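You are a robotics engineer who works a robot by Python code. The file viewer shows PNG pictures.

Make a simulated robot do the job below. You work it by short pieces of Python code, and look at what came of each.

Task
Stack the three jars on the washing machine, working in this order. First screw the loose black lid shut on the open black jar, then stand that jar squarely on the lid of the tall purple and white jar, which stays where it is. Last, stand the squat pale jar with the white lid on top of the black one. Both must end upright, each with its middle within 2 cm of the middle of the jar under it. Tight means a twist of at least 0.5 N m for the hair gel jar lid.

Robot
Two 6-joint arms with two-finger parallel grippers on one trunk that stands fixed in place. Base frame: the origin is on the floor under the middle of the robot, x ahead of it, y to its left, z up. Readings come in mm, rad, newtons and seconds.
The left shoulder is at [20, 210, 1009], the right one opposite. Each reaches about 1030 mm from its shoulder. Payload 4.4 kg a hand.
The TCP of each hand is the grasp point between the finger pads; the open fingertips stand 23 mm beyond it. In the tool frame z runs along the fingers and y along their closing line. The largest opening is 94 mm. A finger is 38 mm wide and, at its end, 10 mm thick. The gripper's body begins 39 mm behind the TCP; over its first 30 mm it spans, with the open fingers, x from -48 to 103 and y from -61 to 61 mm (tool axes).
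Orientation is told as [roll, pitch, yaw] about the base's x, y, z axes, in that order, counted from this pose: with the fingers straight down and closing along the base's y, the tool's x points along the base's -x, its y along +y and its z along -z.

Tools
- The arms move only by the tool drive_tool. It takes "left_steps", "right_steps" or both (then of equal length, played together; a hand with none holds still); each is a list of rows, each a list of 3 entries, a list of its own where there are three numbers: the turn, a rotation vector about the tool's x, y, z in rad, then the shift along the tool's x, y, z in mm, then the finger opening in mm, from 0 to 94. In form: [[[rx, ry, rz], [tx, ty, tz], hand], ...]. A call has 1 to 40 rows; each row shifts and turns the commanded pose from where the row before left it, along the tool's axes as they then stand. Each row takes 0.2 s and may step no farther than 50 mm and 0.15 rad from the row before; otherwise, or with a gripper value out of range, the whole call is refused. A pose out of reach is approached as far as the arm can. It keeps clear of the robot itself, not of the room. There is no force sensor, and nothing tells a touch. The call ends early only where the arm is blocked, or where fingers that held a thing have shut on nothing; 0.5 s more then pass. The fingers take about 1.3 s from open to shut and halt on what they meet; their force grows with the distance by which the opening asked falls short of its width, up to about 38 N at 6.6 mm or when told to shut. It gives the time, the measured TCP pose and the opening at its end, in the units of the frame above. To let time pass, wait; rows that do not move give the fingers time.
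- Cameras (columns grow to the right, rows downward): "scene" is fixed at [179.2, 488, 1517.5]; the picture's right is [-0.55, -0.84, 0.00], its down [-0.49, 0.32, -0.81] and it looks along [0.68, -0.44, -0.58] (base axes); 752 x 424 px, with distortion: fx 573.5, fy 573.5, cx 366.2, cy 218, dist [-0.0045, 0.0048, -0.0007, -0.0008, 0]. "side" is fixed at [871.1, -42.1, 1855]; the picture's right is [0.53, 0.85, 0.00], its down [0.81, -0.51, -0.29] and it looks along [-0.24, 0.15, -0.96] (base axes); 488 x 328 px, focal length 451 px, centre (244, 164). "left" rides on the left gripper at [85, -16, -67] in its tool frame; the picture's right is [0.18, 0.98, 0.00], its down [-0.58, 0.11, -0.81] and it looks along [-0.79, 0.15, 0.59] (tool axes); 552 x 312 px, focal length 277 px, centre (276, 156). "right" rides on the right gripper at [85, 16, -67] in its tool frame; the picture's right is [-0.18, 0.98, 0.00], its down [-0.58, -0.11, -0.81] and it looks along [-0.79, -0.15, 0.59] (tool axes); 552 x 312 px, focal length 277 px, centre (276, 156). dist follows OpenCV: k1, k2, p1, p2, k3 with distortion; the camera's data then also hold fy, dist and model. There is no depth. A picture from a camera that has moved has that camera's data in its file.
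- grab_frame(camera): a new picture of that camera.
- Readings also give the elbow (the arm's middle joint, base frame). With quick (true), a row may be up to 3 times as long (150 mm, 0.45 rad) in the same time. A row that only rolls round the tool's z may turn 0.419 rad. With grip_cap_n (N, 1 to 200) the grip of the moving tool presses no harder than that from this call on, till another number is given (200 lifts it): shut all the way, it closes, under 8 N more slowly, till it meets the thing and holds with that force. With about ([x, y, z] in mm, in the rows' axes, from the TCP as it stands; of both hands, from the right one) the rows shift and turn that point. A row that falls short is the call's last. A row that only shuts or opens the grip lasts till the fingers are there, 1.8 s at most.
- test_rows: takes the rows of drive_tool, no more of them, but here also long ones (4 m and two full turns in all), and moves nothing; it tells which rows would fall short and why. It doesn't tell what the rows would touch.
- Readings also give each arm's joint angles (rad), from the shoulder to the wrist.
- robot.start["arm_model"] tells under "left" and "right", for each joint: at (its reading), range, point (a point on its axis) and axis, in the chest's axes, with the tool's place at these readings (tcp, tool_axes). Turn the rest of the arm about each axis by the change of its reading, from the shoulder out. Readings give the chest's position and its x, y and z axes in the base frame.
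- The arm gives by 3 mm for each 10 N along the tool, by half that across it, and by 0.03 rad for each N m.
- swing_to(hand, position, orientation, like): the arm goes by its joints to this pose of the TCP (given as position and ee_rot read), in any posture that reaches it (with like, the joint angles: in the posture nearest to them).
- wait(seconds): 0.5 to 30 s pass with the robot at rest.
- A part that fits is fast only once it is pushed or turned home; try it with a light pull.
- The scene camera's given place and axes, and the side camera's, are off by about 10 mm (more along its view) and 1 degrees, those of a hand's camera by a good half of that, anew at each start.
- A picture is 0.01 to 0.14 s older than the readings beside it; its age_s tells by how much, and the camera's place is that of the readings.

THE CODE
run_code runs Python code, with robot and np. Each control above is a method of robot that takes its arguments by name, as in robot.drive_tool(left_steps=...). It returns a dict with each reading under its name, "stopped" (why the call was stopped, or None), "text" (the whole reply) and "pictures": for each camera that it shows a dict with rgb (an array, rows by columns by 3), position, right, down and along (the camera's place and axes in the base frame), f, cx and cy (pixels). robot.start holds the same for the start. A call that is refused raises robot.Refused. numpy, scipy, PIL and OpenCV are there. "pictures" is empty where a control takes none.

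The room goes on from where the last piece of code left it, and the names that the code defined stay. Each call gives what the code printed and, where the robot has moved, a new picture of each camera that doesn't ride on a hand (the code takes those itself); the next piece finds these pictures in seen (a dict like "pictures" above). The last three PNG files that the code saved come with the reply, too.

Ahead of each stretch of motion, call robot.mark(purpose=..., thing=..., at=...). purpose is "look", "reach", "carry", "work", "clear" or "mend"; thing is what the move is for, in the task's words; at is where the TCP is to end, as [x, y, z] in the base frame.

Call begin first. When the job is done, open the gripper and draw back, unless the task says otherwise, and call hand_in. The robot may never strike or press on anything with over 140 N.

Request:
begin()

```text
The code runs in /workdir/runs/start0.
t: 0.0
left_position: [639.9, 246.5, 1182.0]
left_ee_rot: [0.0, 0.0, 0.0]
left_width: 94.2
left_joint angles: [-0.244, 0.475, 0.0, 1.417, -0.347, 1.351, 0.337]
left_elbow: [261.0, 288.1, 1401.4]
right_position: [645.8, -307.1, 1173.4]
right_ee_rot: [-0.001, 0.0, 0.0]
right_width: 94.0
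right_joint angles: [-0.147, 0.473, 0.0, 1.386, -0.354, 1.349, 0.237]
right_elbow: [267.2, -314.2, 1391.1]
chest position: [0.7, -0.9, 1008.7]
chest axes: [[1.0, 0.0, 0.0], [0.0, 1.0, 0.0], [0.0, 0.0, 1.0]]
at 0 s; pictures: scene, side
```

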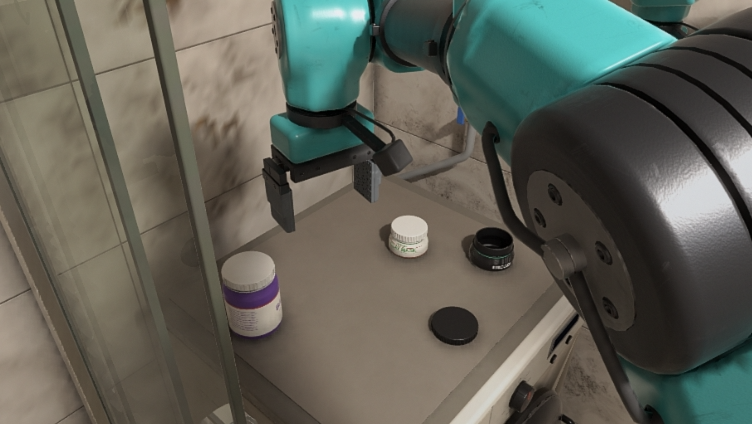

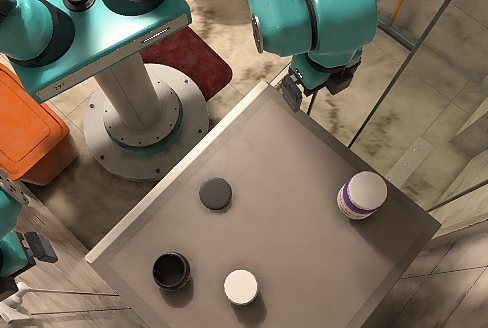

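```python
import numpy as np, cv2
from PIL import Image
print(robot.start.keys())
print(robot.start['text'])
print(robot.start['arm_model'])
P={}
for c in ['scene','side','left','right']:
    r=robot.grab_frame(camera=c)
    P[c]=r['pictures'][c]
    print(c,{k:v for k,v in P[c].items() if k!='rgb'})
def save(a,name,s=2,box=None):
    if box: a=a[box[1]:box[3],box[0]:box[2]]
    Image.fromarray(cv2.resize(a,None,fx=s,fy=s,interpolation=cv2.INTER_CUBIC)).save(name)
save(P['scene']['rgb'],'a.png',4,(200,190,540,370))
save(P['side']['rgb'],'b.png',4,(130,150,410,328))
save(np.vstack([P['left']['rgb'],P['right']['rgb']]),'c.png',2)
```

```text
dict_keys(['stopped', 'text', 't', 'left_position', 'left_ee_rot', 'left_width', 'left_joint angles', 'left_elbow', 'right_position', 'right_ee_rot', 'right_width', 'right_joint angles', 'right_elbow', 'chest position', 'chest axes', 'pictures', 'arm_model'])
t: 0.0
left_position: [639.9, 246.5, 1182.0]
left_ee_rot: [0.0, 0.0, 0.0]
left_width: 94.2
left_joint angles: [-0.244, 0.475, 0.0, 1.417, -0.347, 1.351, 0.337]
left_elbow: [261.0, 288.1, 1401.4]
right_position: [645.8, -307.1, 1173.4]
right_ee_rot: [-0.001, 0.0, 0.0]
right_width: 94.0
right_joint angles: [-0.147, 0.473, 0.0, 1.386, -0.354, 1.349, 0.237]
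right_elbow: [267.2, -314.2, 1391.1]
chest position: [0.7, -0.9, 1008.7]
chest axes: [[1.0, 0.0, 0.0], [0.0, 1.0, 0.0], [0.0, 0.0, 1.0]]
{'left': {'at': [-0.24365, 0.47508, 0.0, 1.41738, -0.34802, 1.35036, 0.33772], 'range': [[-2.25147, 2.25147], [-1.46608, 2.05949], [0.0, 0.0], [0.03491, 2.56563], [-2.86234, 2.86234], [-2.00713, 2.00713], [-3.00197, 3.00197]], 'point': [[20.0, 148.4, -167.7], [20.0, 209.6, 0.0], [82.3, 237.9, 122.5], [263.0, 289.0, 393.7], [384.7, 261.1, 405.4], [640.0, 246.3, 350.4], [640.0, 246.3, 280.4]], 'axis': [[0.0, 0.3429, 0.9394], [0.2412, 0.9116, -0.3328], [0.0, 0.0, 0.0], [0.2412, 0.9116, -0.3328], [-0.9207, 0.3234, 0.2185], [0.3314, 0.9435, 0.0], [-0.0002, 0.0, 1.0]], 'slides': [False, False, False, False, False, False, False], 'tcp': [640.0, 246.3, 173.4], 'tool_axes': [[-1.0, 0.0001, -0.0002], [0.0001, 1.0, 0.0], [0.0002, 0.0, -1.0]]}, 'right': {'at': [-0.14661, 0.47368, 0.0, 1.38614, -0.35517, 1.34931, 0.23702], 'range': [[-2.25147, 2.25147], [-1.46608, 2.05949], [0.0, 0.0], [0.03491, 2.56563], [-2.86234, 2.86234], [-2.00713, 2.00713], [-3.00197, 3.00197]], 'point': [[20.0, -148.4, -167.7], [20.0, -209.6, 0.0], [83.3, -243.6, 120.5], [267.1, -311.6, 385.8], [391.1, -296.3, 397.3], [646.5, -307.3, 342.0], [646.5, -307.3, 272.0]], 'axis': [[0.0, 0.3429, -0.9394], [-0.146, 0.9293, 0.3392], [0.0, 0.0, 0.0], [-0.146, 0.9293, 0.3392], [0.9483, 0.2292, -0.2197], [-0.2349, 0.972, 0.0], [0.0, 0.0, -1.0]], 'slides': [False, False, False, False, False, False, False], 'tcp': [646.5, -307.3, 165.0], 'tool_axes': [[-1.0, 0.0, 0.0], [0.0, 1.0, 0.0], [0.0, 0.0, -1.0]]}}
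scene {'position': array([ 179.2,  488. , 1517.5]), 'right': array([-0.5464, -0.8375,  0.    ]), 'down': array([-0.489 ,  0.319 , -0.8118]), 'along': array([ 0.6799, -0.4436, -0.5839]), 'f': 573.5, 'cx': 366.2, 'cy': 218.0, 'fy': 573.5, 'dist': array([-0.0045,  0.0048, -0.0007, -0.0008,  0.    ]), 'model': 'radial', 'age_s': 0.107}
side {'position': array([ 871.1,  -42.1, 1855. ]), 'right': array([0.5338, 0.8456, 0.    ]), 'down': array([ 0.8102, -0.5114, -0.2865]), 'along': array([-0.2423,  0.1529, -0.9581]), 'f': 450.6, 'cx': 244.0, 'cy': 164.0, 'age_s': 0.114}
left {'position': array([ 556.9,  231.8, 1250.4]), 'right': array([-0.1838,  0.9829, -0.0015]), 'down': array([0.5811, 0.1099, 0.8064]), 'along': array([ 0.7928,  0.1473, -0.5914]), 'f': 276.7, 'cx': 276.0, 'cy': 156.0, 'age_s': 0.104}
right {'position': array([ 562.7, -290.9, 1240.5]), 'right': array([ 0.1843,  0.9829, -0.0014]), 'down': array([ 0.5809, -0.1078,  0.8068]), 'along': array([ 0.7928, -0.1495, -0.5908]), 'f': 276.7, 'cx': 276.0, 'cy': 156.0, 'age_s': 0.111}
at 0 s; pictures: a.png, b.png, c.png
```

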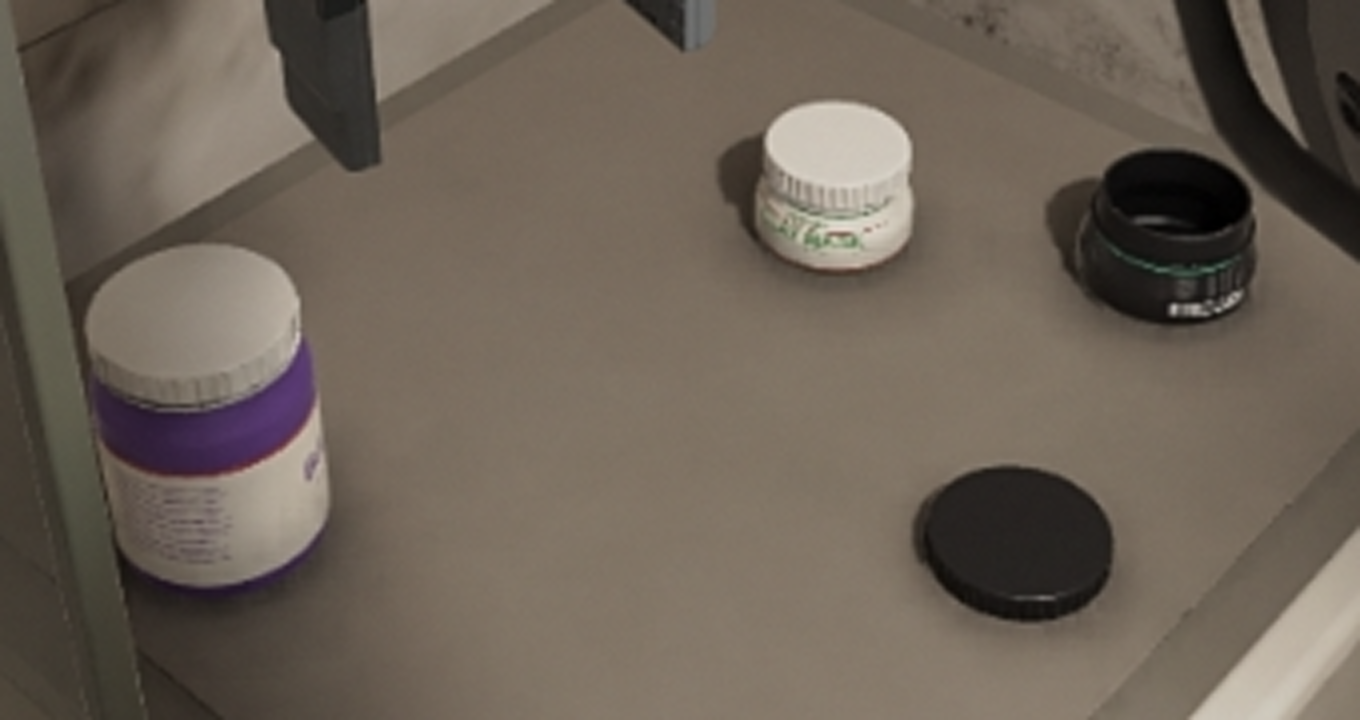

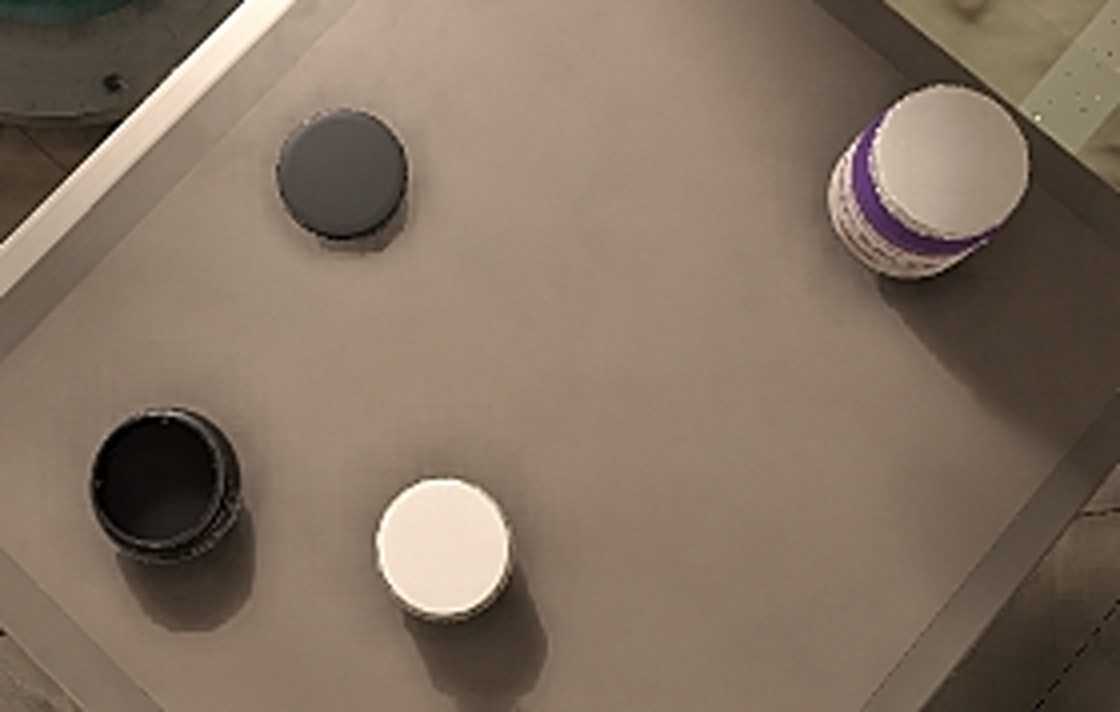

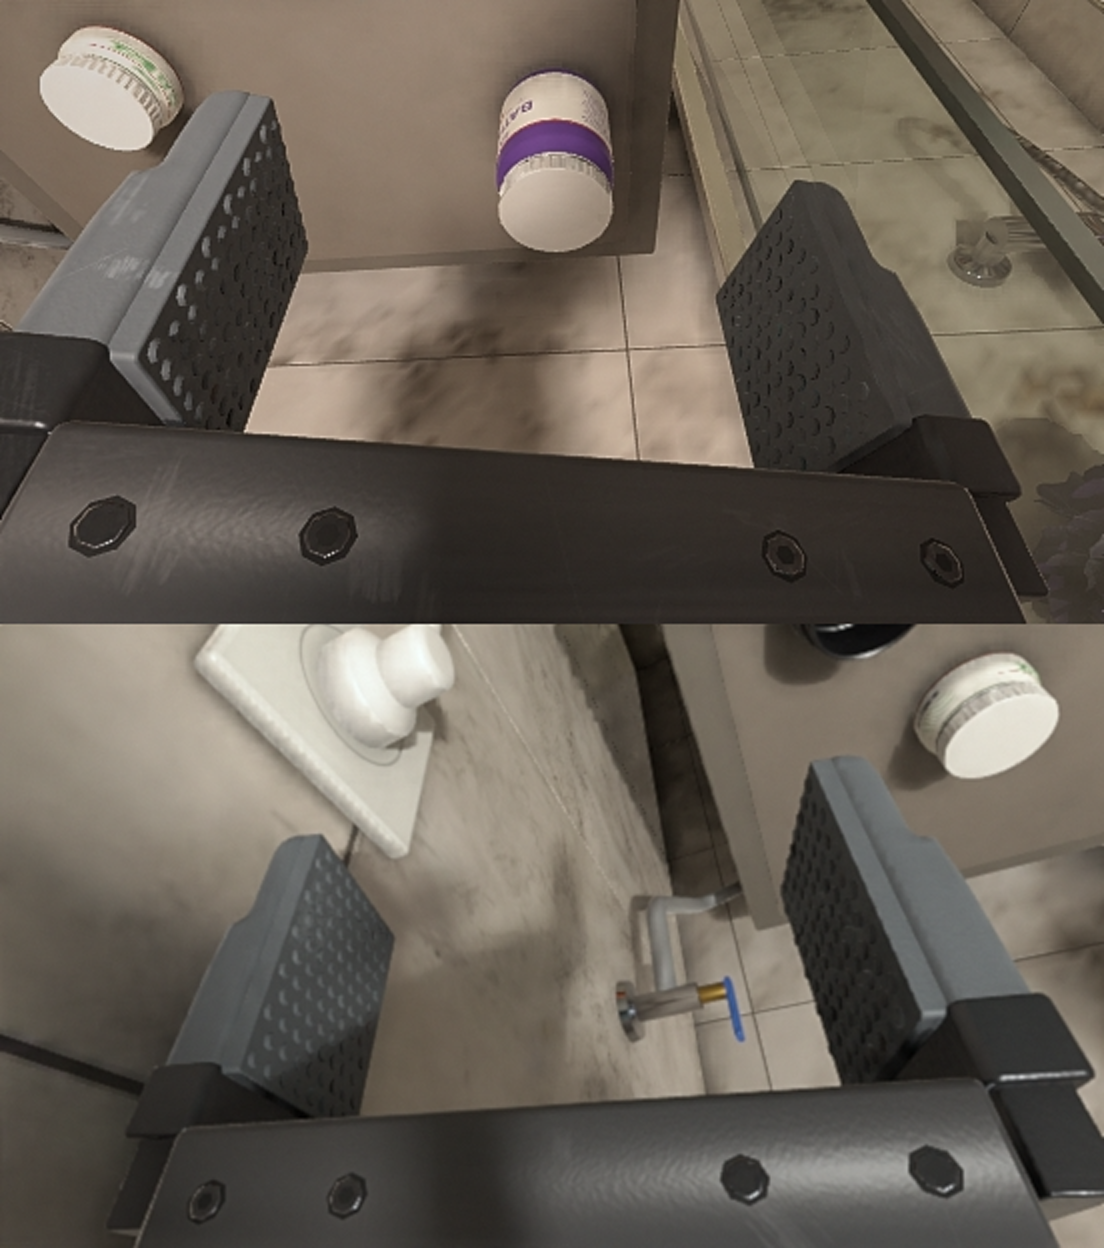

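```python
from scipy.spatial.transform import Rotation as Rot
from scipy.optimize import least_squares
np.set_printoptions(precision=3,suppress=True)
def ray(c,u,v):
    x=(u-c['cx'])/c['f']; y=(v-c['cy'])/c.get('fy',c['f'])
    d=c['along']+x*c['right']+y*c['down']
    return c['position'],d/np.linalg.norm(d)
def proj(c,p):
    q=np.atleast_2d(p)-c['position']
    z=q@c['along']
    return np.stack([c['cx']+c['f']*(q@c['right'])/z,c['cy']+c['f']*(q@c['down'])/z],-1)
def tri(obs):
    A=np.zeros((3,3));b=np.zeros(3)
    for c,u,v in obs:
        o,d=ray(c,u,v);M=np.eye(3)-np.outer(d,d);A+=M;b+=M@o
    p=np.linalg.solve(A,b)
    return p,[np.round(proj(c,p)[0]-(u,v),1) for c,u,v in obs]
def onz(c,u,v,z):
    o,d=ray(c,u,v);return o+d*(z-o[2])/d[2]
S,D,L,R=[P[k] for k in ['scene','side','left','right']]
print('pale',tri([(S,409.5,225.7),(D,240.7,286.5)]), tri([(S,409.5,225.7),(D,240.7,286.5),(L,48,53),(R,501,58)]))
print('black',tri([(S,494.5,238.2),(D,169.2,270)]))
print('lid',tri([(S,454.7,323.2),(D,215.5,193.5)]))
print('purple',tri([(S,248.3,267.5),(D,368,190.5)]),tri([(S,248.3,267.5),(D,368,190.5),(L,277.5,104)]))
save(S['rgb'],'a.png',2);save(D['rgb'],'b.png',3)
```

```text
pale (array([845.07 , -37.425, 892.686]), [array([-1.7, -0.1]), array([-1.5, -0.2])]) (array([840.725, -35.026, 904.74 ]), [array([-1.1, -3.8]), array([-1.7, -2.8]), array([5.4, 1.5]), array([-4.5, -1.6])])
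black (array([ 736.531, -146.222,  887.748]), [array([-1.9,  0.1]), array([-1.6, -0.3])])
lid (array([640.215,  23.396, 852.097]), [array([-1.8, -0. ]), array([-1.3, -0.2])])
purple (array([825.196, 281.77 , 957.023]), [array([-2.6, -0.5]), array([-2. ,  0.1])]) (array([825.146, 282.429, 957.605]), [array([-3. , -0.6]), array([-1.7, -0.1]), array([-0.9, -0.5])])
at 0 s; pictures: a.png, b.png
```

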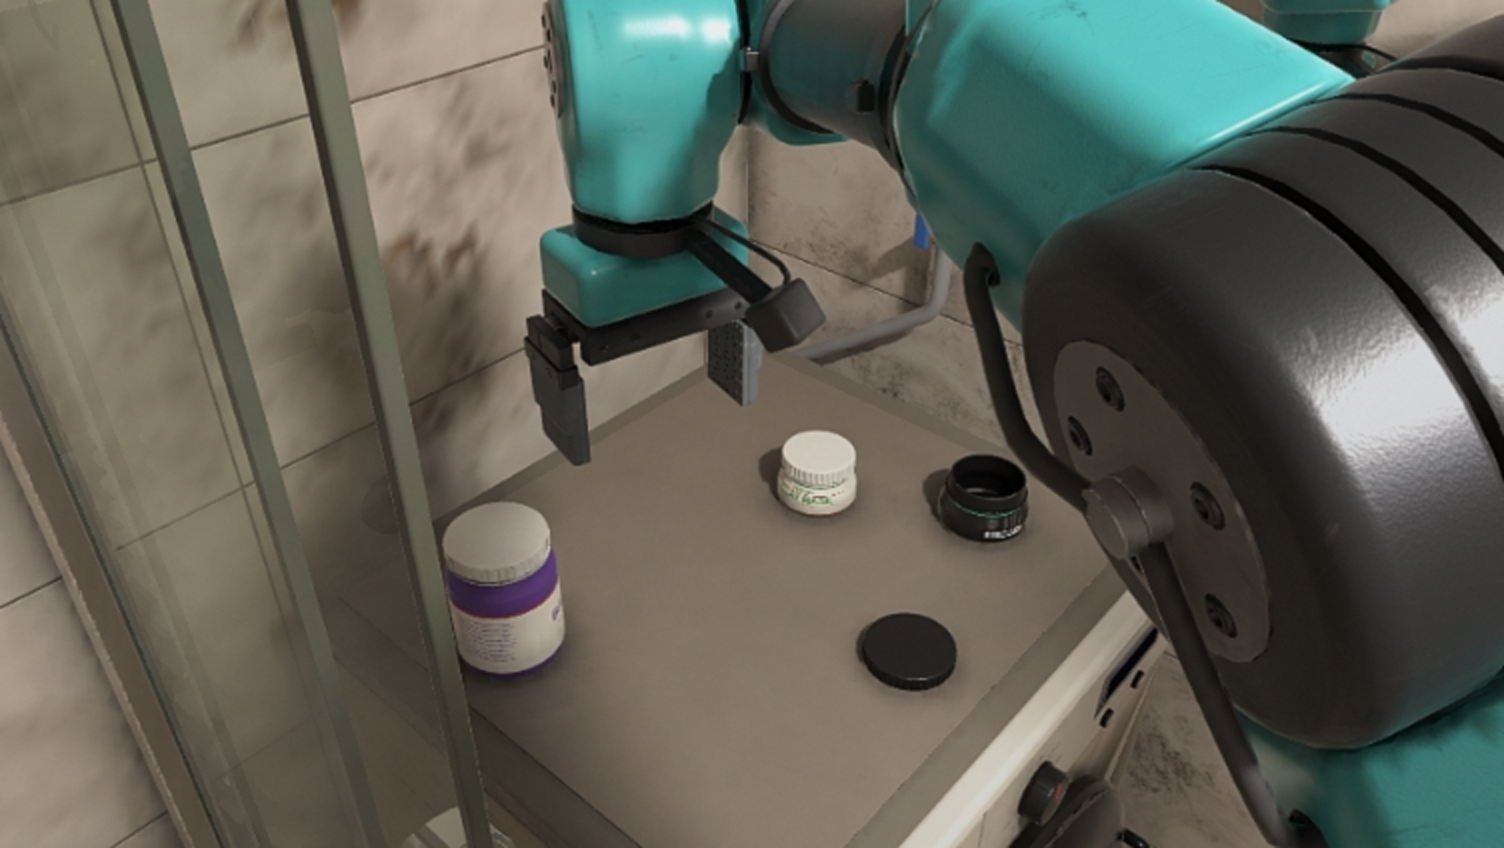

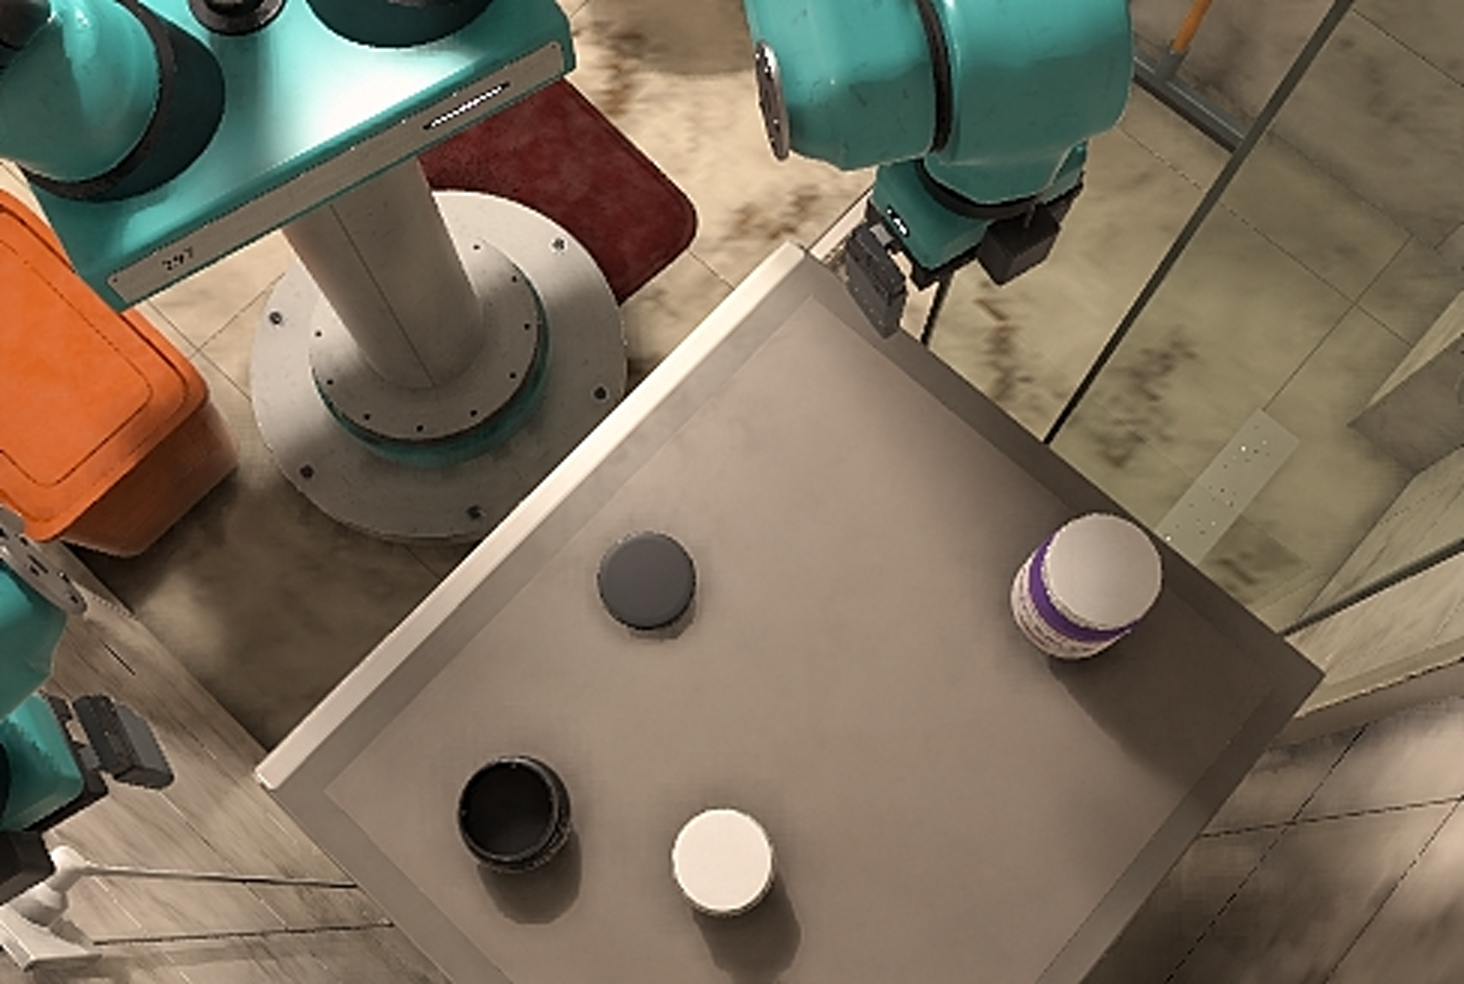

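```python
for n,(u,v) in dict(FR=(262,780),FL=(795,242),BL=(1325,675),edgeR=(450,982),edgeB=(1085,982)).items():
    print(n,onz(D,u/3,v/3,840))
print('wall floor',onz(D,130/3,615/3,0),onz(D,255/3,745/3,0),onz(D,60/3,545/3,0))
print('glass',onz(D,1046/3,440/3,0),onz(D,925/3,345/3,0))
print('hook knob',tri([(D,63/3,857/3),(R,213,17)]))
print('hook base',tri([(D,99/3,957/3),(R,201,115)]))
print('R wall floor',onz(R,347,205,0),onz(R,351,232,0))
print('L glass floor',onz(L,365,130,0),onz(L,338,30,0), onz(L,385,110,0))
print('L corner',onz(L,328,125,840),'R corner',onz(R,378,152,840))
save(D['rgb'],'a.png',8,(0,200,140,328))
save(R['rgb'],'b.png',3)
save(L['rgb'],'c.png',3)
```

```text
FR [ 616.855 -291.14   840.   ]
FL [459.253 279.616 840.   ]
BL [974.49  420.773 840.   ]
edgeR [ 813.776 -241.739  840.   ]
edgeB [1053.44   137.915  840.   ]
wall floor [ 105.293 -551.393    0.   ] [ 359.509 -484.33     0.   ] [ -39.613 -592.306    0.   ]
glass [578.333 680.625   0.   ] [362.411 616.775   0.   ]
hook knob (array([ 648.751, -352.235, 1054.741]), [array([ 1. , -0.6]), array([-2.3,  1.1])])
hook base (array([ 710.692, -366.349, 1076.935]), [array([-9.7,  3.7]), array([17.7, -5.5])])
R wall floor [3172.07   -59.512    0.   ] [3926.968    2.15     0.   ]
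L glass floor [1828.693 1080.415    0.   ] [1191.919  645.79     0.   ] [1631.189 1120.834    0.   ]
L corner [973.996 424.177 840.   ] R corner [1128.827 -148.505  840.   ]
at 0 s; pictures: a.png, b.png, c.png
```

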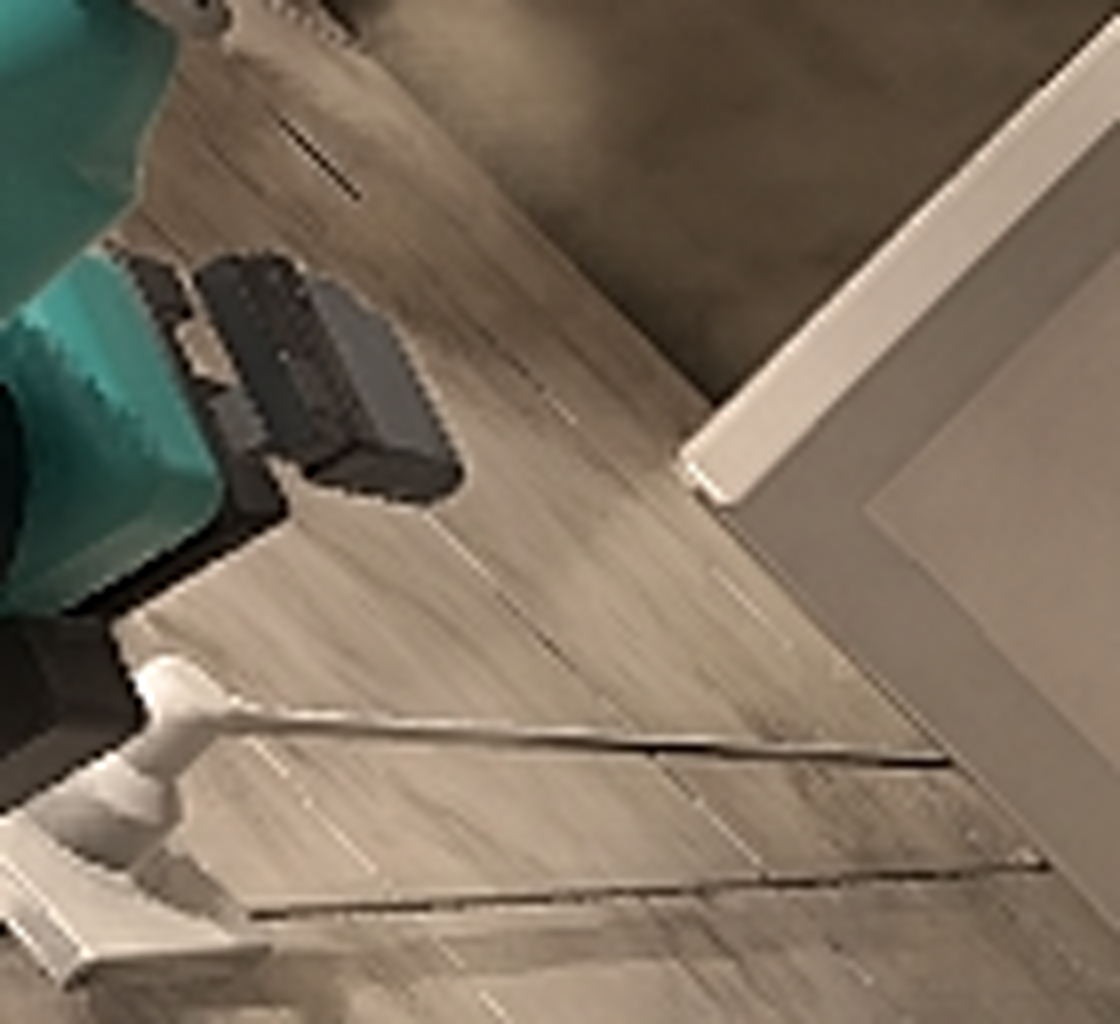

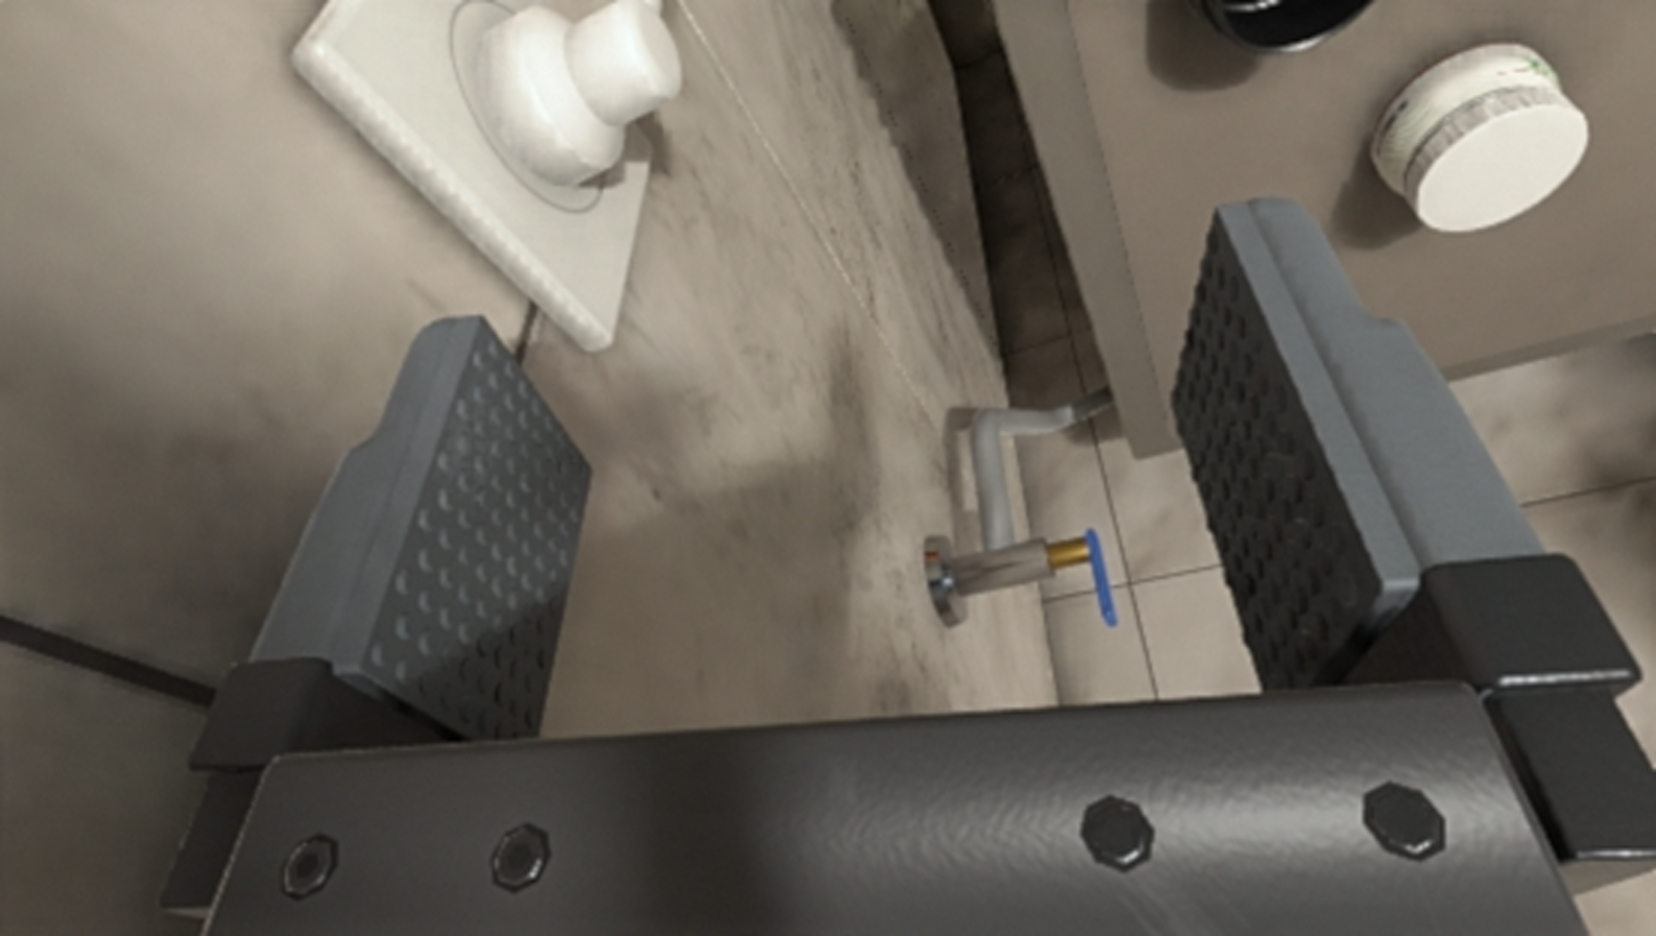

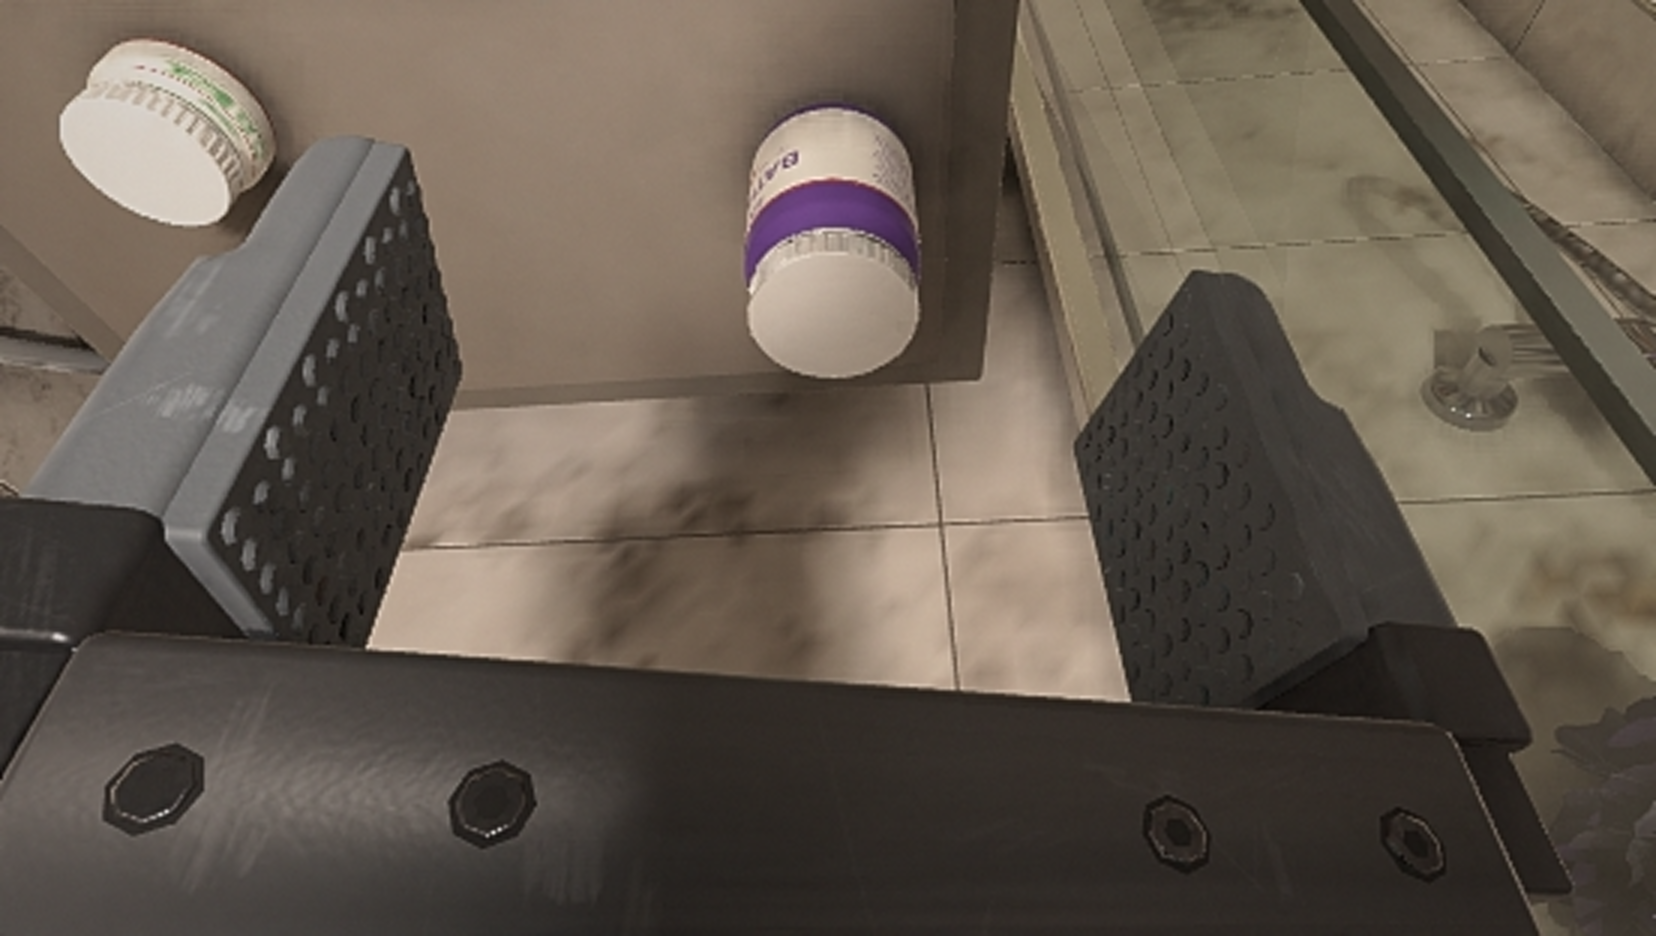

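```python
from scipy.ndimage import map_coordinates, gaussian_filter
R0=np.diag([-1.,1,-1])
def rpy2R(e): return Rot.from_euler('xyz',e).as_matrix()@R0
def R2rpy(M): return Rot.from_matrix(M@R0).as_euler('xyz')
AM=robot.start['arm_model']; CH=np.array(robot.start['chest position'])
def fk(h,q):
    m=AM[h];Rm=np.eye(3);t=np.zeros(3);pts=[]
    for i in range(7):
        p=np.array(m['point'][i]);a=np.array(m['axis'][i]);pts.append(Rm@p+t+CH)
        if np.linalg.norm(a)<.5: continue
        Q=Rot.from_rotvec(a/np.linalg.norm(a)*(q[i]-m['at'][i])).as_matrix()
        t=t+Rm@(p-Q@p);Rm=Rm@Q
    return Rm@np.array(m['tcp'])+t+CH,Rm@np.array(m['tool_axes']).T,np.array(pts)
def ik(h,p,M,q0):
    idx=[0,1,3,4,5,6]
    def f(x):
        q=np.zeros(7);q[idx]=x;a,B,_=fk(h,q)
        return np.r_[(a-p)/200,Rot.from_matrix(B@M.T).as_rotvec()]
    s=least_squares(f,np.array(q0)[idx]);q=np.zeros(7);q[idx]=s.x
    return q,np.linalg.norm(s.fun)
st=robot.start
HC={}
for h,c in (('left',L),('right',R)):
    M=rpy2R(st[h+'_ee_rot']);p=np.array(st[h+'_position'])
    HC[h]=dict(position=M.T@(c['position']-p),right=M.T@c['right'],down=M.T@c['down'],along=M.T@c['along'])
    print(HC[h])
def camat(h,p,M):
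    c=HC[h];return dict(position=p+M@c['position'],right=M@c['right'],down=M@c['down'],along=M@c['along'],f=276.7,cx=276,cy=156)
obj=np.array([[640,23,852],[736,-146,888],[845,-37,893],[825,282,957]])
for yaw in (0,-.2):
  for p in ([640,100,1010],[640,40,940],[640,23,900],[640,23,866]):
    print(yaw,p,proj(camat('left',np.array(p),rpy2R([0,0,yaw])),obj).round().tolist())
for p in ([640,23,866],[736,-146,905],[825,282,1030]):
    q,e=ik('left',np.array(p),R0,st['left_joint angles']);print(p,q,e,fk('left',q)[2][3])
# glass posts
def az(c,u,v):
    o,d=ray(c,u,v);return o[:2],d[:2]/np.linalg.norm(d[:2])
def x2(a,b):
    t=np.linalg.solve(np.c_[a[1],-b[1]],b[0]-a[0]);return a[0]+t[0]*a[1]
for s in ((388,400),(238,400),(100,620)):
    print(s,[x2(az(S,s[0]/2,s[1]/2),az(D,d[0]/3,d[1]/3)).round() for d in ((925,345),(1046,440),(1285,635))], x2(az(S,s[0]/2,s[1]/2),az(L,1500/3,220/3)))
```

```text
{'position': array([ 83. , -14.7, -68.4]), 'right': array([0.184, 0.983, 0.002]), 'down': array([-0.581,  0.11 , -0.806]), 'along': array([-0.793,  0.147,  0.591])}
{'position': array([ 83.1  ,  16.133, -67.116]), 'right': array([-0.184,  0.983,  0.   ]), 'down': array([-0.581, -0.109, -0.807]), 'along': array([-0.793, -0.149,  0.591])}
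0 [640, 100, 1010] [[165.0, -49.0], [-50.0, 62.0], [127.0, 160.0], [403.0, 226.0]]
0 [640, 40, 940] [[246.0, 19.0], [-20.0, 138.0], [166.0, 221.0], [476.0, 296.0]]
0 [640, 23, 900] [[275.0, 67.0], [-30.0, 193.0], [175.0, 262.0], [510.0, 344.0]]
0 [640, 23, 866] [[274.0, 117.0], [-72.0, 250.0], [167.0, 301.0], [530.0, 392.0]]
-0.2 [640, 100, 1010] [[170.0, -24.0], [16.0, 108.0], [168.0, 174.0], [454.0, 214.0]]
-0.2 [640, 40, 940] [[246.0, 25.0], [42.0, 170.0], [208.0, 228.0], [552.0, 287.0]]
-0.2 [640, 23, 900] [[275.0, 67.0], [37.0, 217.0], [219.0, 266.0], [604.0, 342.0]]
-0.2 [640, 23, 866] [[274.0, 117.0], [10.0, 267.0], [214.0, 304.0], [636.0, 398.0]]
[640, 23, 866] [-0.388  0.913  0.     1.71  -0.502  0.72   0.802] 4.444885838150538e-11 [ 386.575  155.08  1297.858]
[736, -146, 905] [-0.548  1.254  0.     0.926 -0.323  1.17   0.707] 9.460440142260258e-15 [ 410.796   21.563 1190.784]
[825, 282, 1030] [-0.082  1.049  0.     0.66  -0.351  1.469  0.124] 5.2603611262263384e-09 [ 445.049  243.909 1206.294]
(388, 400) [array([525., 407.]), array([707., 364.]), array([921., 314.])] [634.016 381.01 ]
(238, 400) [array([485., 458.]), array([676., 439.]), array([934., 413.])] [664.36  439.723]
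(100, 620) [array([446., 508.]), array([642., 524.]), array([953., 547.])] [710.396 528.797]
at 0 s; pictures: none, as the robot has not moved
```

```python
from scipy.spatial.transform import Slerp
from scipy.interpolate import CubicSpline, PchipInterpolator
from scipy.spatial import cKDTree
CMD={h:(np.array(st[h+'_position']),rpy2R(st[h+'_ee_rot'])) for h in ('left','right')}
def torows(h,poses):
    p,M=CMD[h];rows=[]
    for p2,M2,w in poses:
        rows.append([Rot.from_matrix(M.T@M2).as_rotvec().tolist(),(M.T@(p2-p)).tolist(),float(w)]);p,M=p2,M2
    return rows
def ease(n):
    t=np.arange(1,n+1)/n; return 0.35*t+0.65*(3*t*t-2*t**3)
def bez(C,s):
    C=[np.array(c,float) for c in C]
    while len(C)>1: C=[a*(1-s)+b*s for a,b in zip(C[:-1],C[1:])]
    return C[0]
def path(C,n,w):
    # C: control points [x,y,z,roll,pitch,yaw]
    out=[]
    for s in ease(n):
        v=bez(C,s);out.append((v[:3],rpy2R(v[3:]),w if np.isscalar(w) else w[0]+(w[1]-w[0])*s))
    return out
def stats(rows): return max(np.linalg.norm(r[0]) for r in rows),max(np.linalg.norm(r[1]) for r in rows)
def box(a,b,s=7):
    g=np.meshgrid(*[np.linspace(a[i],b[i],int(abs(b[i]-a[i])/s)+2) for i in range(3)]);return np.stack([x.ravel() for x in g],1)
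def hand_pts(h,w):
    sg=-1 if h=='left' else 1
    return np.vstack([box((-19,w/2,-39),(19,w/2+13,23)),box((-19,-w/2-13,-39),(19,-w/2,23)),box((-48,-58,-100),(32,58,-39)),box((60,sg*16-22,-100),(105,sg*16+22,-48)),box((-50,-55,-230),(50,55,-100),12)])
def clear(pl,pr):
    a=hand_pts('left',pl[2])@pl[1].T+pl[0];b=hand_pts('right',pr[2])@pr[1].T+pr[0]
    return cKDTree(a).query(b)[0].min()
LOG=[]
def drive(left=None,right=None,**kw):
    a={}
    if left:a['left_steps']=torows('left',left)
    if right:a['right_steps']=torows('right',right)
    r=robot.drive_tool(**a,**kw)
    print('stopped:',r['stopped'],'t',r['t'])
    for h,ps in (('left',left),('right',right)):
        if ps: CMD[h]=(np.array(ps[-1][0],float),ps[-1][1])
        M=rpy2R(r[h+'_ee_rot'])
        print(h,r[h+'_position'],r[h+'_ee_rot'],'w',r[h+'_width'],'dp',np.array(r[h+'_position'])-CMD[h][0],'drot',Rot.from_matrix(M@CMD[h][1].T).as_rotvec(),'q',r[h+'_joint angles'])
    if r['stopped']: print(r['text'])
    LOG.append(r);return r
def test(left=None,right=None):
    a={}
    if left:a['left_steps']=torows('left',left);print('L',stats(a['left_steps']))
    if right:a['right_steps']=torows('right',right);print('R',stats(a['right_steps']))
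    print(robot.test_rows(**a)['text'])
RS=[575,-185,965,0,-np.pi/2-0.1,0.15]
pl=path([[*CMD['left'][0],0,0,0],[640,40,1040,0,0,0],[640,23,902,0,0,0]],16,94)
pr=path([[*CMD['right'][0],-.001,0,0],[615,-200,1110,0,-.83,.07],RS],16,94)
test(pl,pr)
q=st['right_joint angles']
for a,b in zip(pl,pr):
    q,e=ik('right',b[0],b[1],q);el=fk('right',q)[2][3]
    print(q,el.round(),'wall',round((el[1]+484-0.268*(el[0]-360))*.966),'hands',round(clear(a,b)))
print(proj(camat('right',pr[-1][0],pr[-1][1]),obj))
p2=path([[640,23,866,0,0,0],[640,23,950,0,0,0],[736,-100,960,0,0,.8],[736,-146,925,0,0,2.2]],20,72)
print([round(clear(a,pr[-1])) for a in p2])
print([round(clear((np.array([736,-146,905]),rpy2R([0,0,y]),72),pr[-1])) for y in np.linspace(2.2,-3.6,15)])
```

```text
L (np.float64(0.0), np.float64(31.585518072792386))
R (np.float64(0.1384706412220435), np.float64(20.95327969383269))
right hand would fall short: row 9, 10, 11, 12, 13, 14, 15, 16 (row 9: joint 4 at its end (1 is at the shoulder); short by 3.0 mm and 0.017 rad; another posture of the arm reaches the last pose)
[-0.158  0.449  0.     1.448 -0.371  1.272  0.26 ] [ 257. -314. 1401.] wall 191 hands 415
[-0.17   0.418  0.     1.527 -0.397  1.163  0.292] [ 245. -315. 1408.] wall 193 hands 390
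[-0.183  0.383  0.     1.625 -0.441  1.024  0.34 ] [ 230. -317. 1415.] wall 195 hands 359
[-0.196  0.347  0.     1.741 -0.515  0.86   0.415] [ 215. -320. 1422.] wall 196 hands 324
[-0.202  0.313  0.     1.873 -0.646  0.673  0.543] [ 200. -324. 1427.] wall 196 hands 289
[-0.188  0.285  0.     2.023 -0.914  0.474  0.794] [ 188. -330. 1430.] wall 193 hands 253
[-0.111  0.267  0.     2.172 -1.541  0.302  1.354] [ 183. -345. 1428.] wall 181 hands 219
[ 0.012  0.278  0.     2.216 -2.428  0.266  2.128] [ 189. -363. 1420.] wall 162 hands 189
[ 0.063  0.311  0.     2.23  -2.94   0.387  2.581] [ 202. -370. 1411.] wall 151 hands 162
[ 0.09   0.357  0.     2.273 -3.156  0.592  2.757] [ 222. -373. 1400.] wall 143 hands 140
[ 0.117  0.421  0.     2.318 -3.269  0.818  2.823] [ 248. -376. 1385.] wall 133 hands 123
[ 0.145  0.496  0.     2.351 -3.347  1.036  2.844] [ 277. -380. 1364.] wall 122 hands 109
[ 0.172  0.575  0.     2.367 -3.411  1.23   2.844] [ 305. -384. 1339.] wall 111 hands 100
[ 0.196  0.65   0.     2.37  -3.466  1.389  2.833] [ 330. -387. 1314.] wall 101 hands 94
[ 0.216  0.712  0.     2.364 -3.512  1.507  2.819] [ 349. -390. 1291.] wall 93 hands 91
[ 0.229  0.755  0.     2.355 -3.545  1.585  2.808] [ 362. -392. 1275.] wall 88 hands 89
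[[ 1767.021 -1282.577]
 [  268.552  -257.52 ]
 [  408.37   -310.158]
 [  844.583  -298.079]]
[89, 88, 86, 83, 79, 75, 59, 37, 19, 23, 28, 52, 69, 70, 76, 83, 80, 74, 71, 70]
[69, 79, 84, 64, 48, 43, 36, 43, 78, 80, 80, 69, 81, 83, 79]
at 0 s; pictures: scene, side
```

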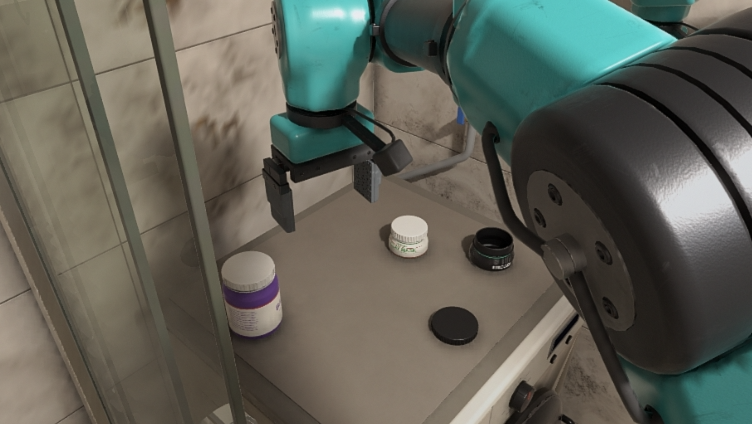

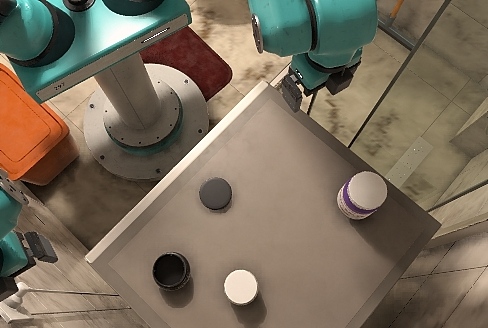

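```python
def wall(p): return (p[1]+484-0.268*(p[0]-360))*.966
RS=[555,-245,1080,0,0,0.45]
pr=path([[*CMD['right'][0],-.001,0,0],[590,-255,1140,0,0,.2],RS],16,94)
test(pl,pr)
q=st['right_joint angles']
for a,b in list(zip(pl,pr))[1::2]:
    q,e=ik('right',b[0],b[1],q);el=fk('right',q)[2][3]
    hp=hand_pts('right',94)@b[1].T+b[0]
    print(q,el.round(),'wall',round(wall(el)),round(wall(hp.T).min()),'plug',np.linalg.norm(hp-[650,-350,1055],axis=1).min().round(),'hands',round(clear(a,b)))
print(proj(camat('right',pr[-1][0],pr[-1][1]),obj))
def skel(h,q):
    t,M,pt=fk(h,q);k=[pt[1],pt[3],pt[4],pt[5],t]
    return np.vstack([np.linspace(a,b,25) for a,b in zip(k[:-1],k[1:])])
ql,_=ik('left',np.array([736,-146,905]),R0,st['left_joint angles'])
print('arm-arm',cKDTree(skel('left',ql)).query(skel('right',q))[0].min())
print([round(clear((np.array([736,-146,905]),rpy2R([0,0,y]),72),pr[-1])) for y in np.linspace(2.2,-3.6,15)])
# mid-air hold
qh,e=ik('right',np.array([750,55,992]),rpy2R([0,-np.pi/2,.45]),[-.3,.9,0,1.6,-.35,-1,0]);print(qh,e,fk('right',qh)[2][3],wall(fk('right',qh)[2][3]))
ql2,_=ik('left',np.array([760,60,1045]),R0,st['left_joint angles'])
print(ql2,'arm-arm',cKDTree(skel('left',ql2)[:75]).query(skel('right',qh)[:75])[0].min())
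```

```text
L (np.float64(0.0), np.float64(31.585518072792386))
R (np.float64(0.03746315140431941), np.float64(12.005089717360654))
every row is in reach
[-0.159  0.455  0.     1.439 -0.358  1.322  0.231] [ 260. -312. 1399.] wall 192 38 plug 91.0 hands 397
[-0.174  0.432  0.     1.508 -0.361  1.283  0.214] [ 250. -312. 1405.] wall 194 54 plug 82.0 hands 343
[-0.19   0.409  0.     1.589 -0.365  1.234  0.187] [ 240. -312. 1411.] wall 197 72 plug 73.0 hands 283
[-0.204  0.388  0.     1.672 -0.372  1.181  0.152] [ 231. -313. 1416.] wall 199 89 plug 67.0 hands 230
[-0.214  0.372  0.     1.749 -0.38   1.127  0.11 ] [ 224. -313. 1419.] wall 200 102 plug 66.0 hands 188
[-0.219  0.362  0.     1.815 -0.39   1.077  0.068] [ 220. -314. 1421.] wall 201 110 plug 70.0 hands 160
[-0.22   0.358  0.     1.865 -0.4    1.036  0.032] [ 218. -314. 1422.] wall 201 115 plug 75.0 hands 146
[-0.22   0.356  0.     1.894 -0.406  1.01   0.008] [ 217. -315. 1422.] wall 201 117 plug 79.0 hands 141
[[454.755  81.734]
 [310.498 126.798]
 [346.562 180.17 ]
 [517.223 228.912]]
arm-arm 163.1447870211957
[95, 93, 84, 88, 101, 93, 84, 87, 103, 88, 84, 93, 104, 88, 84]
[-0.411  0.943  0.     1.782 -0.018 -1.005 -0.311] 3.696738009148764e-12 [ 389.707 -142.154 1290.594] 322.5322960789294
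[-0.367  0.941  0.     1.051 -0.339  1.295  0.484] arm-arm 207.26753758089453
at 0 s; pictures: scene, side
```

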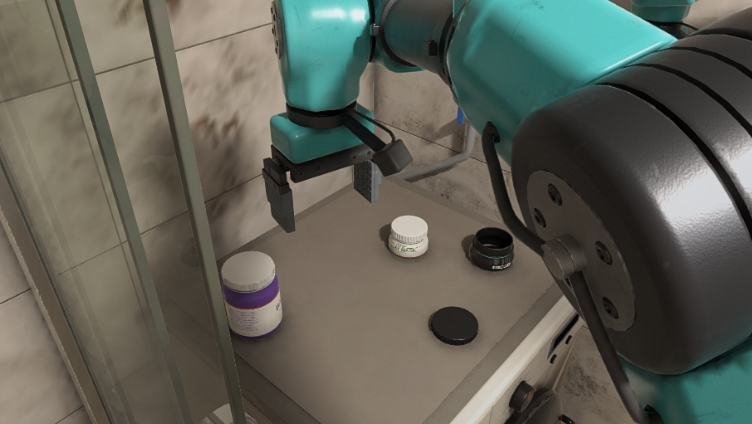

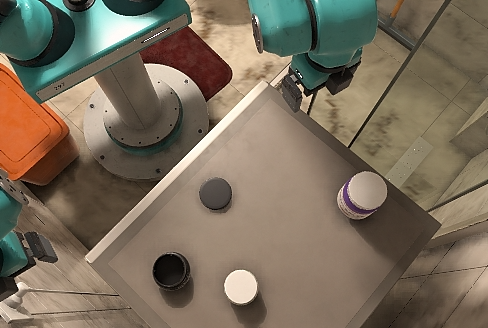

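```python
RS=[545,-260,1085,0,0,0.45]
pr=path([[*CMD['right'][0],-.001,0,0],[585,-262,1145,0,0,.2],RS],14,94)
pl=path([[*CMD['left'][0],0,0,0],[640,40,1040,0,0,0],[640,23,902,0,0,0]],14,94)
robot.mark(purpose='reach',thing='loose black lid',at=[640,23,866])
r=drive(pl,pr)
V=[dict(P,r=st)]
def snap():
    d={}
    for c in ['scene','side','left','right']:
        r=robot.grab_frame(camera=c);d[c]=r['pictures'][c]
    d['r']=r if 'left_position' in r else LOG[-1];V.append(d);return d
v=snap()
save(v['left']['rgb'],'a.png',3);save(v['right']['rgb'],'b.png',3)
```

```text
stopped: None t 3.2
left [640.3, 24.1, 902.5] [0.0, 0.0, 0.0] w 94.2 dp [0.3 1.1 0.5] drot [0. 0. 0.] q [-0.408, 0.867, 0.0, 1.689, -0.463, 0.784, 0.77]
right [545.1, -259.2, 1085.9] [-0.005, -0.004, 0.45] w 94.0 dp [0.1 0.8 0.9] drot [-0.003 -0.006 -0.   ] q [-0.199, 0.326, 0.0, 1.911, -0.41, 1.012, -0.012]
at 3 s; pictures: scene, side, a.png, b.png
```

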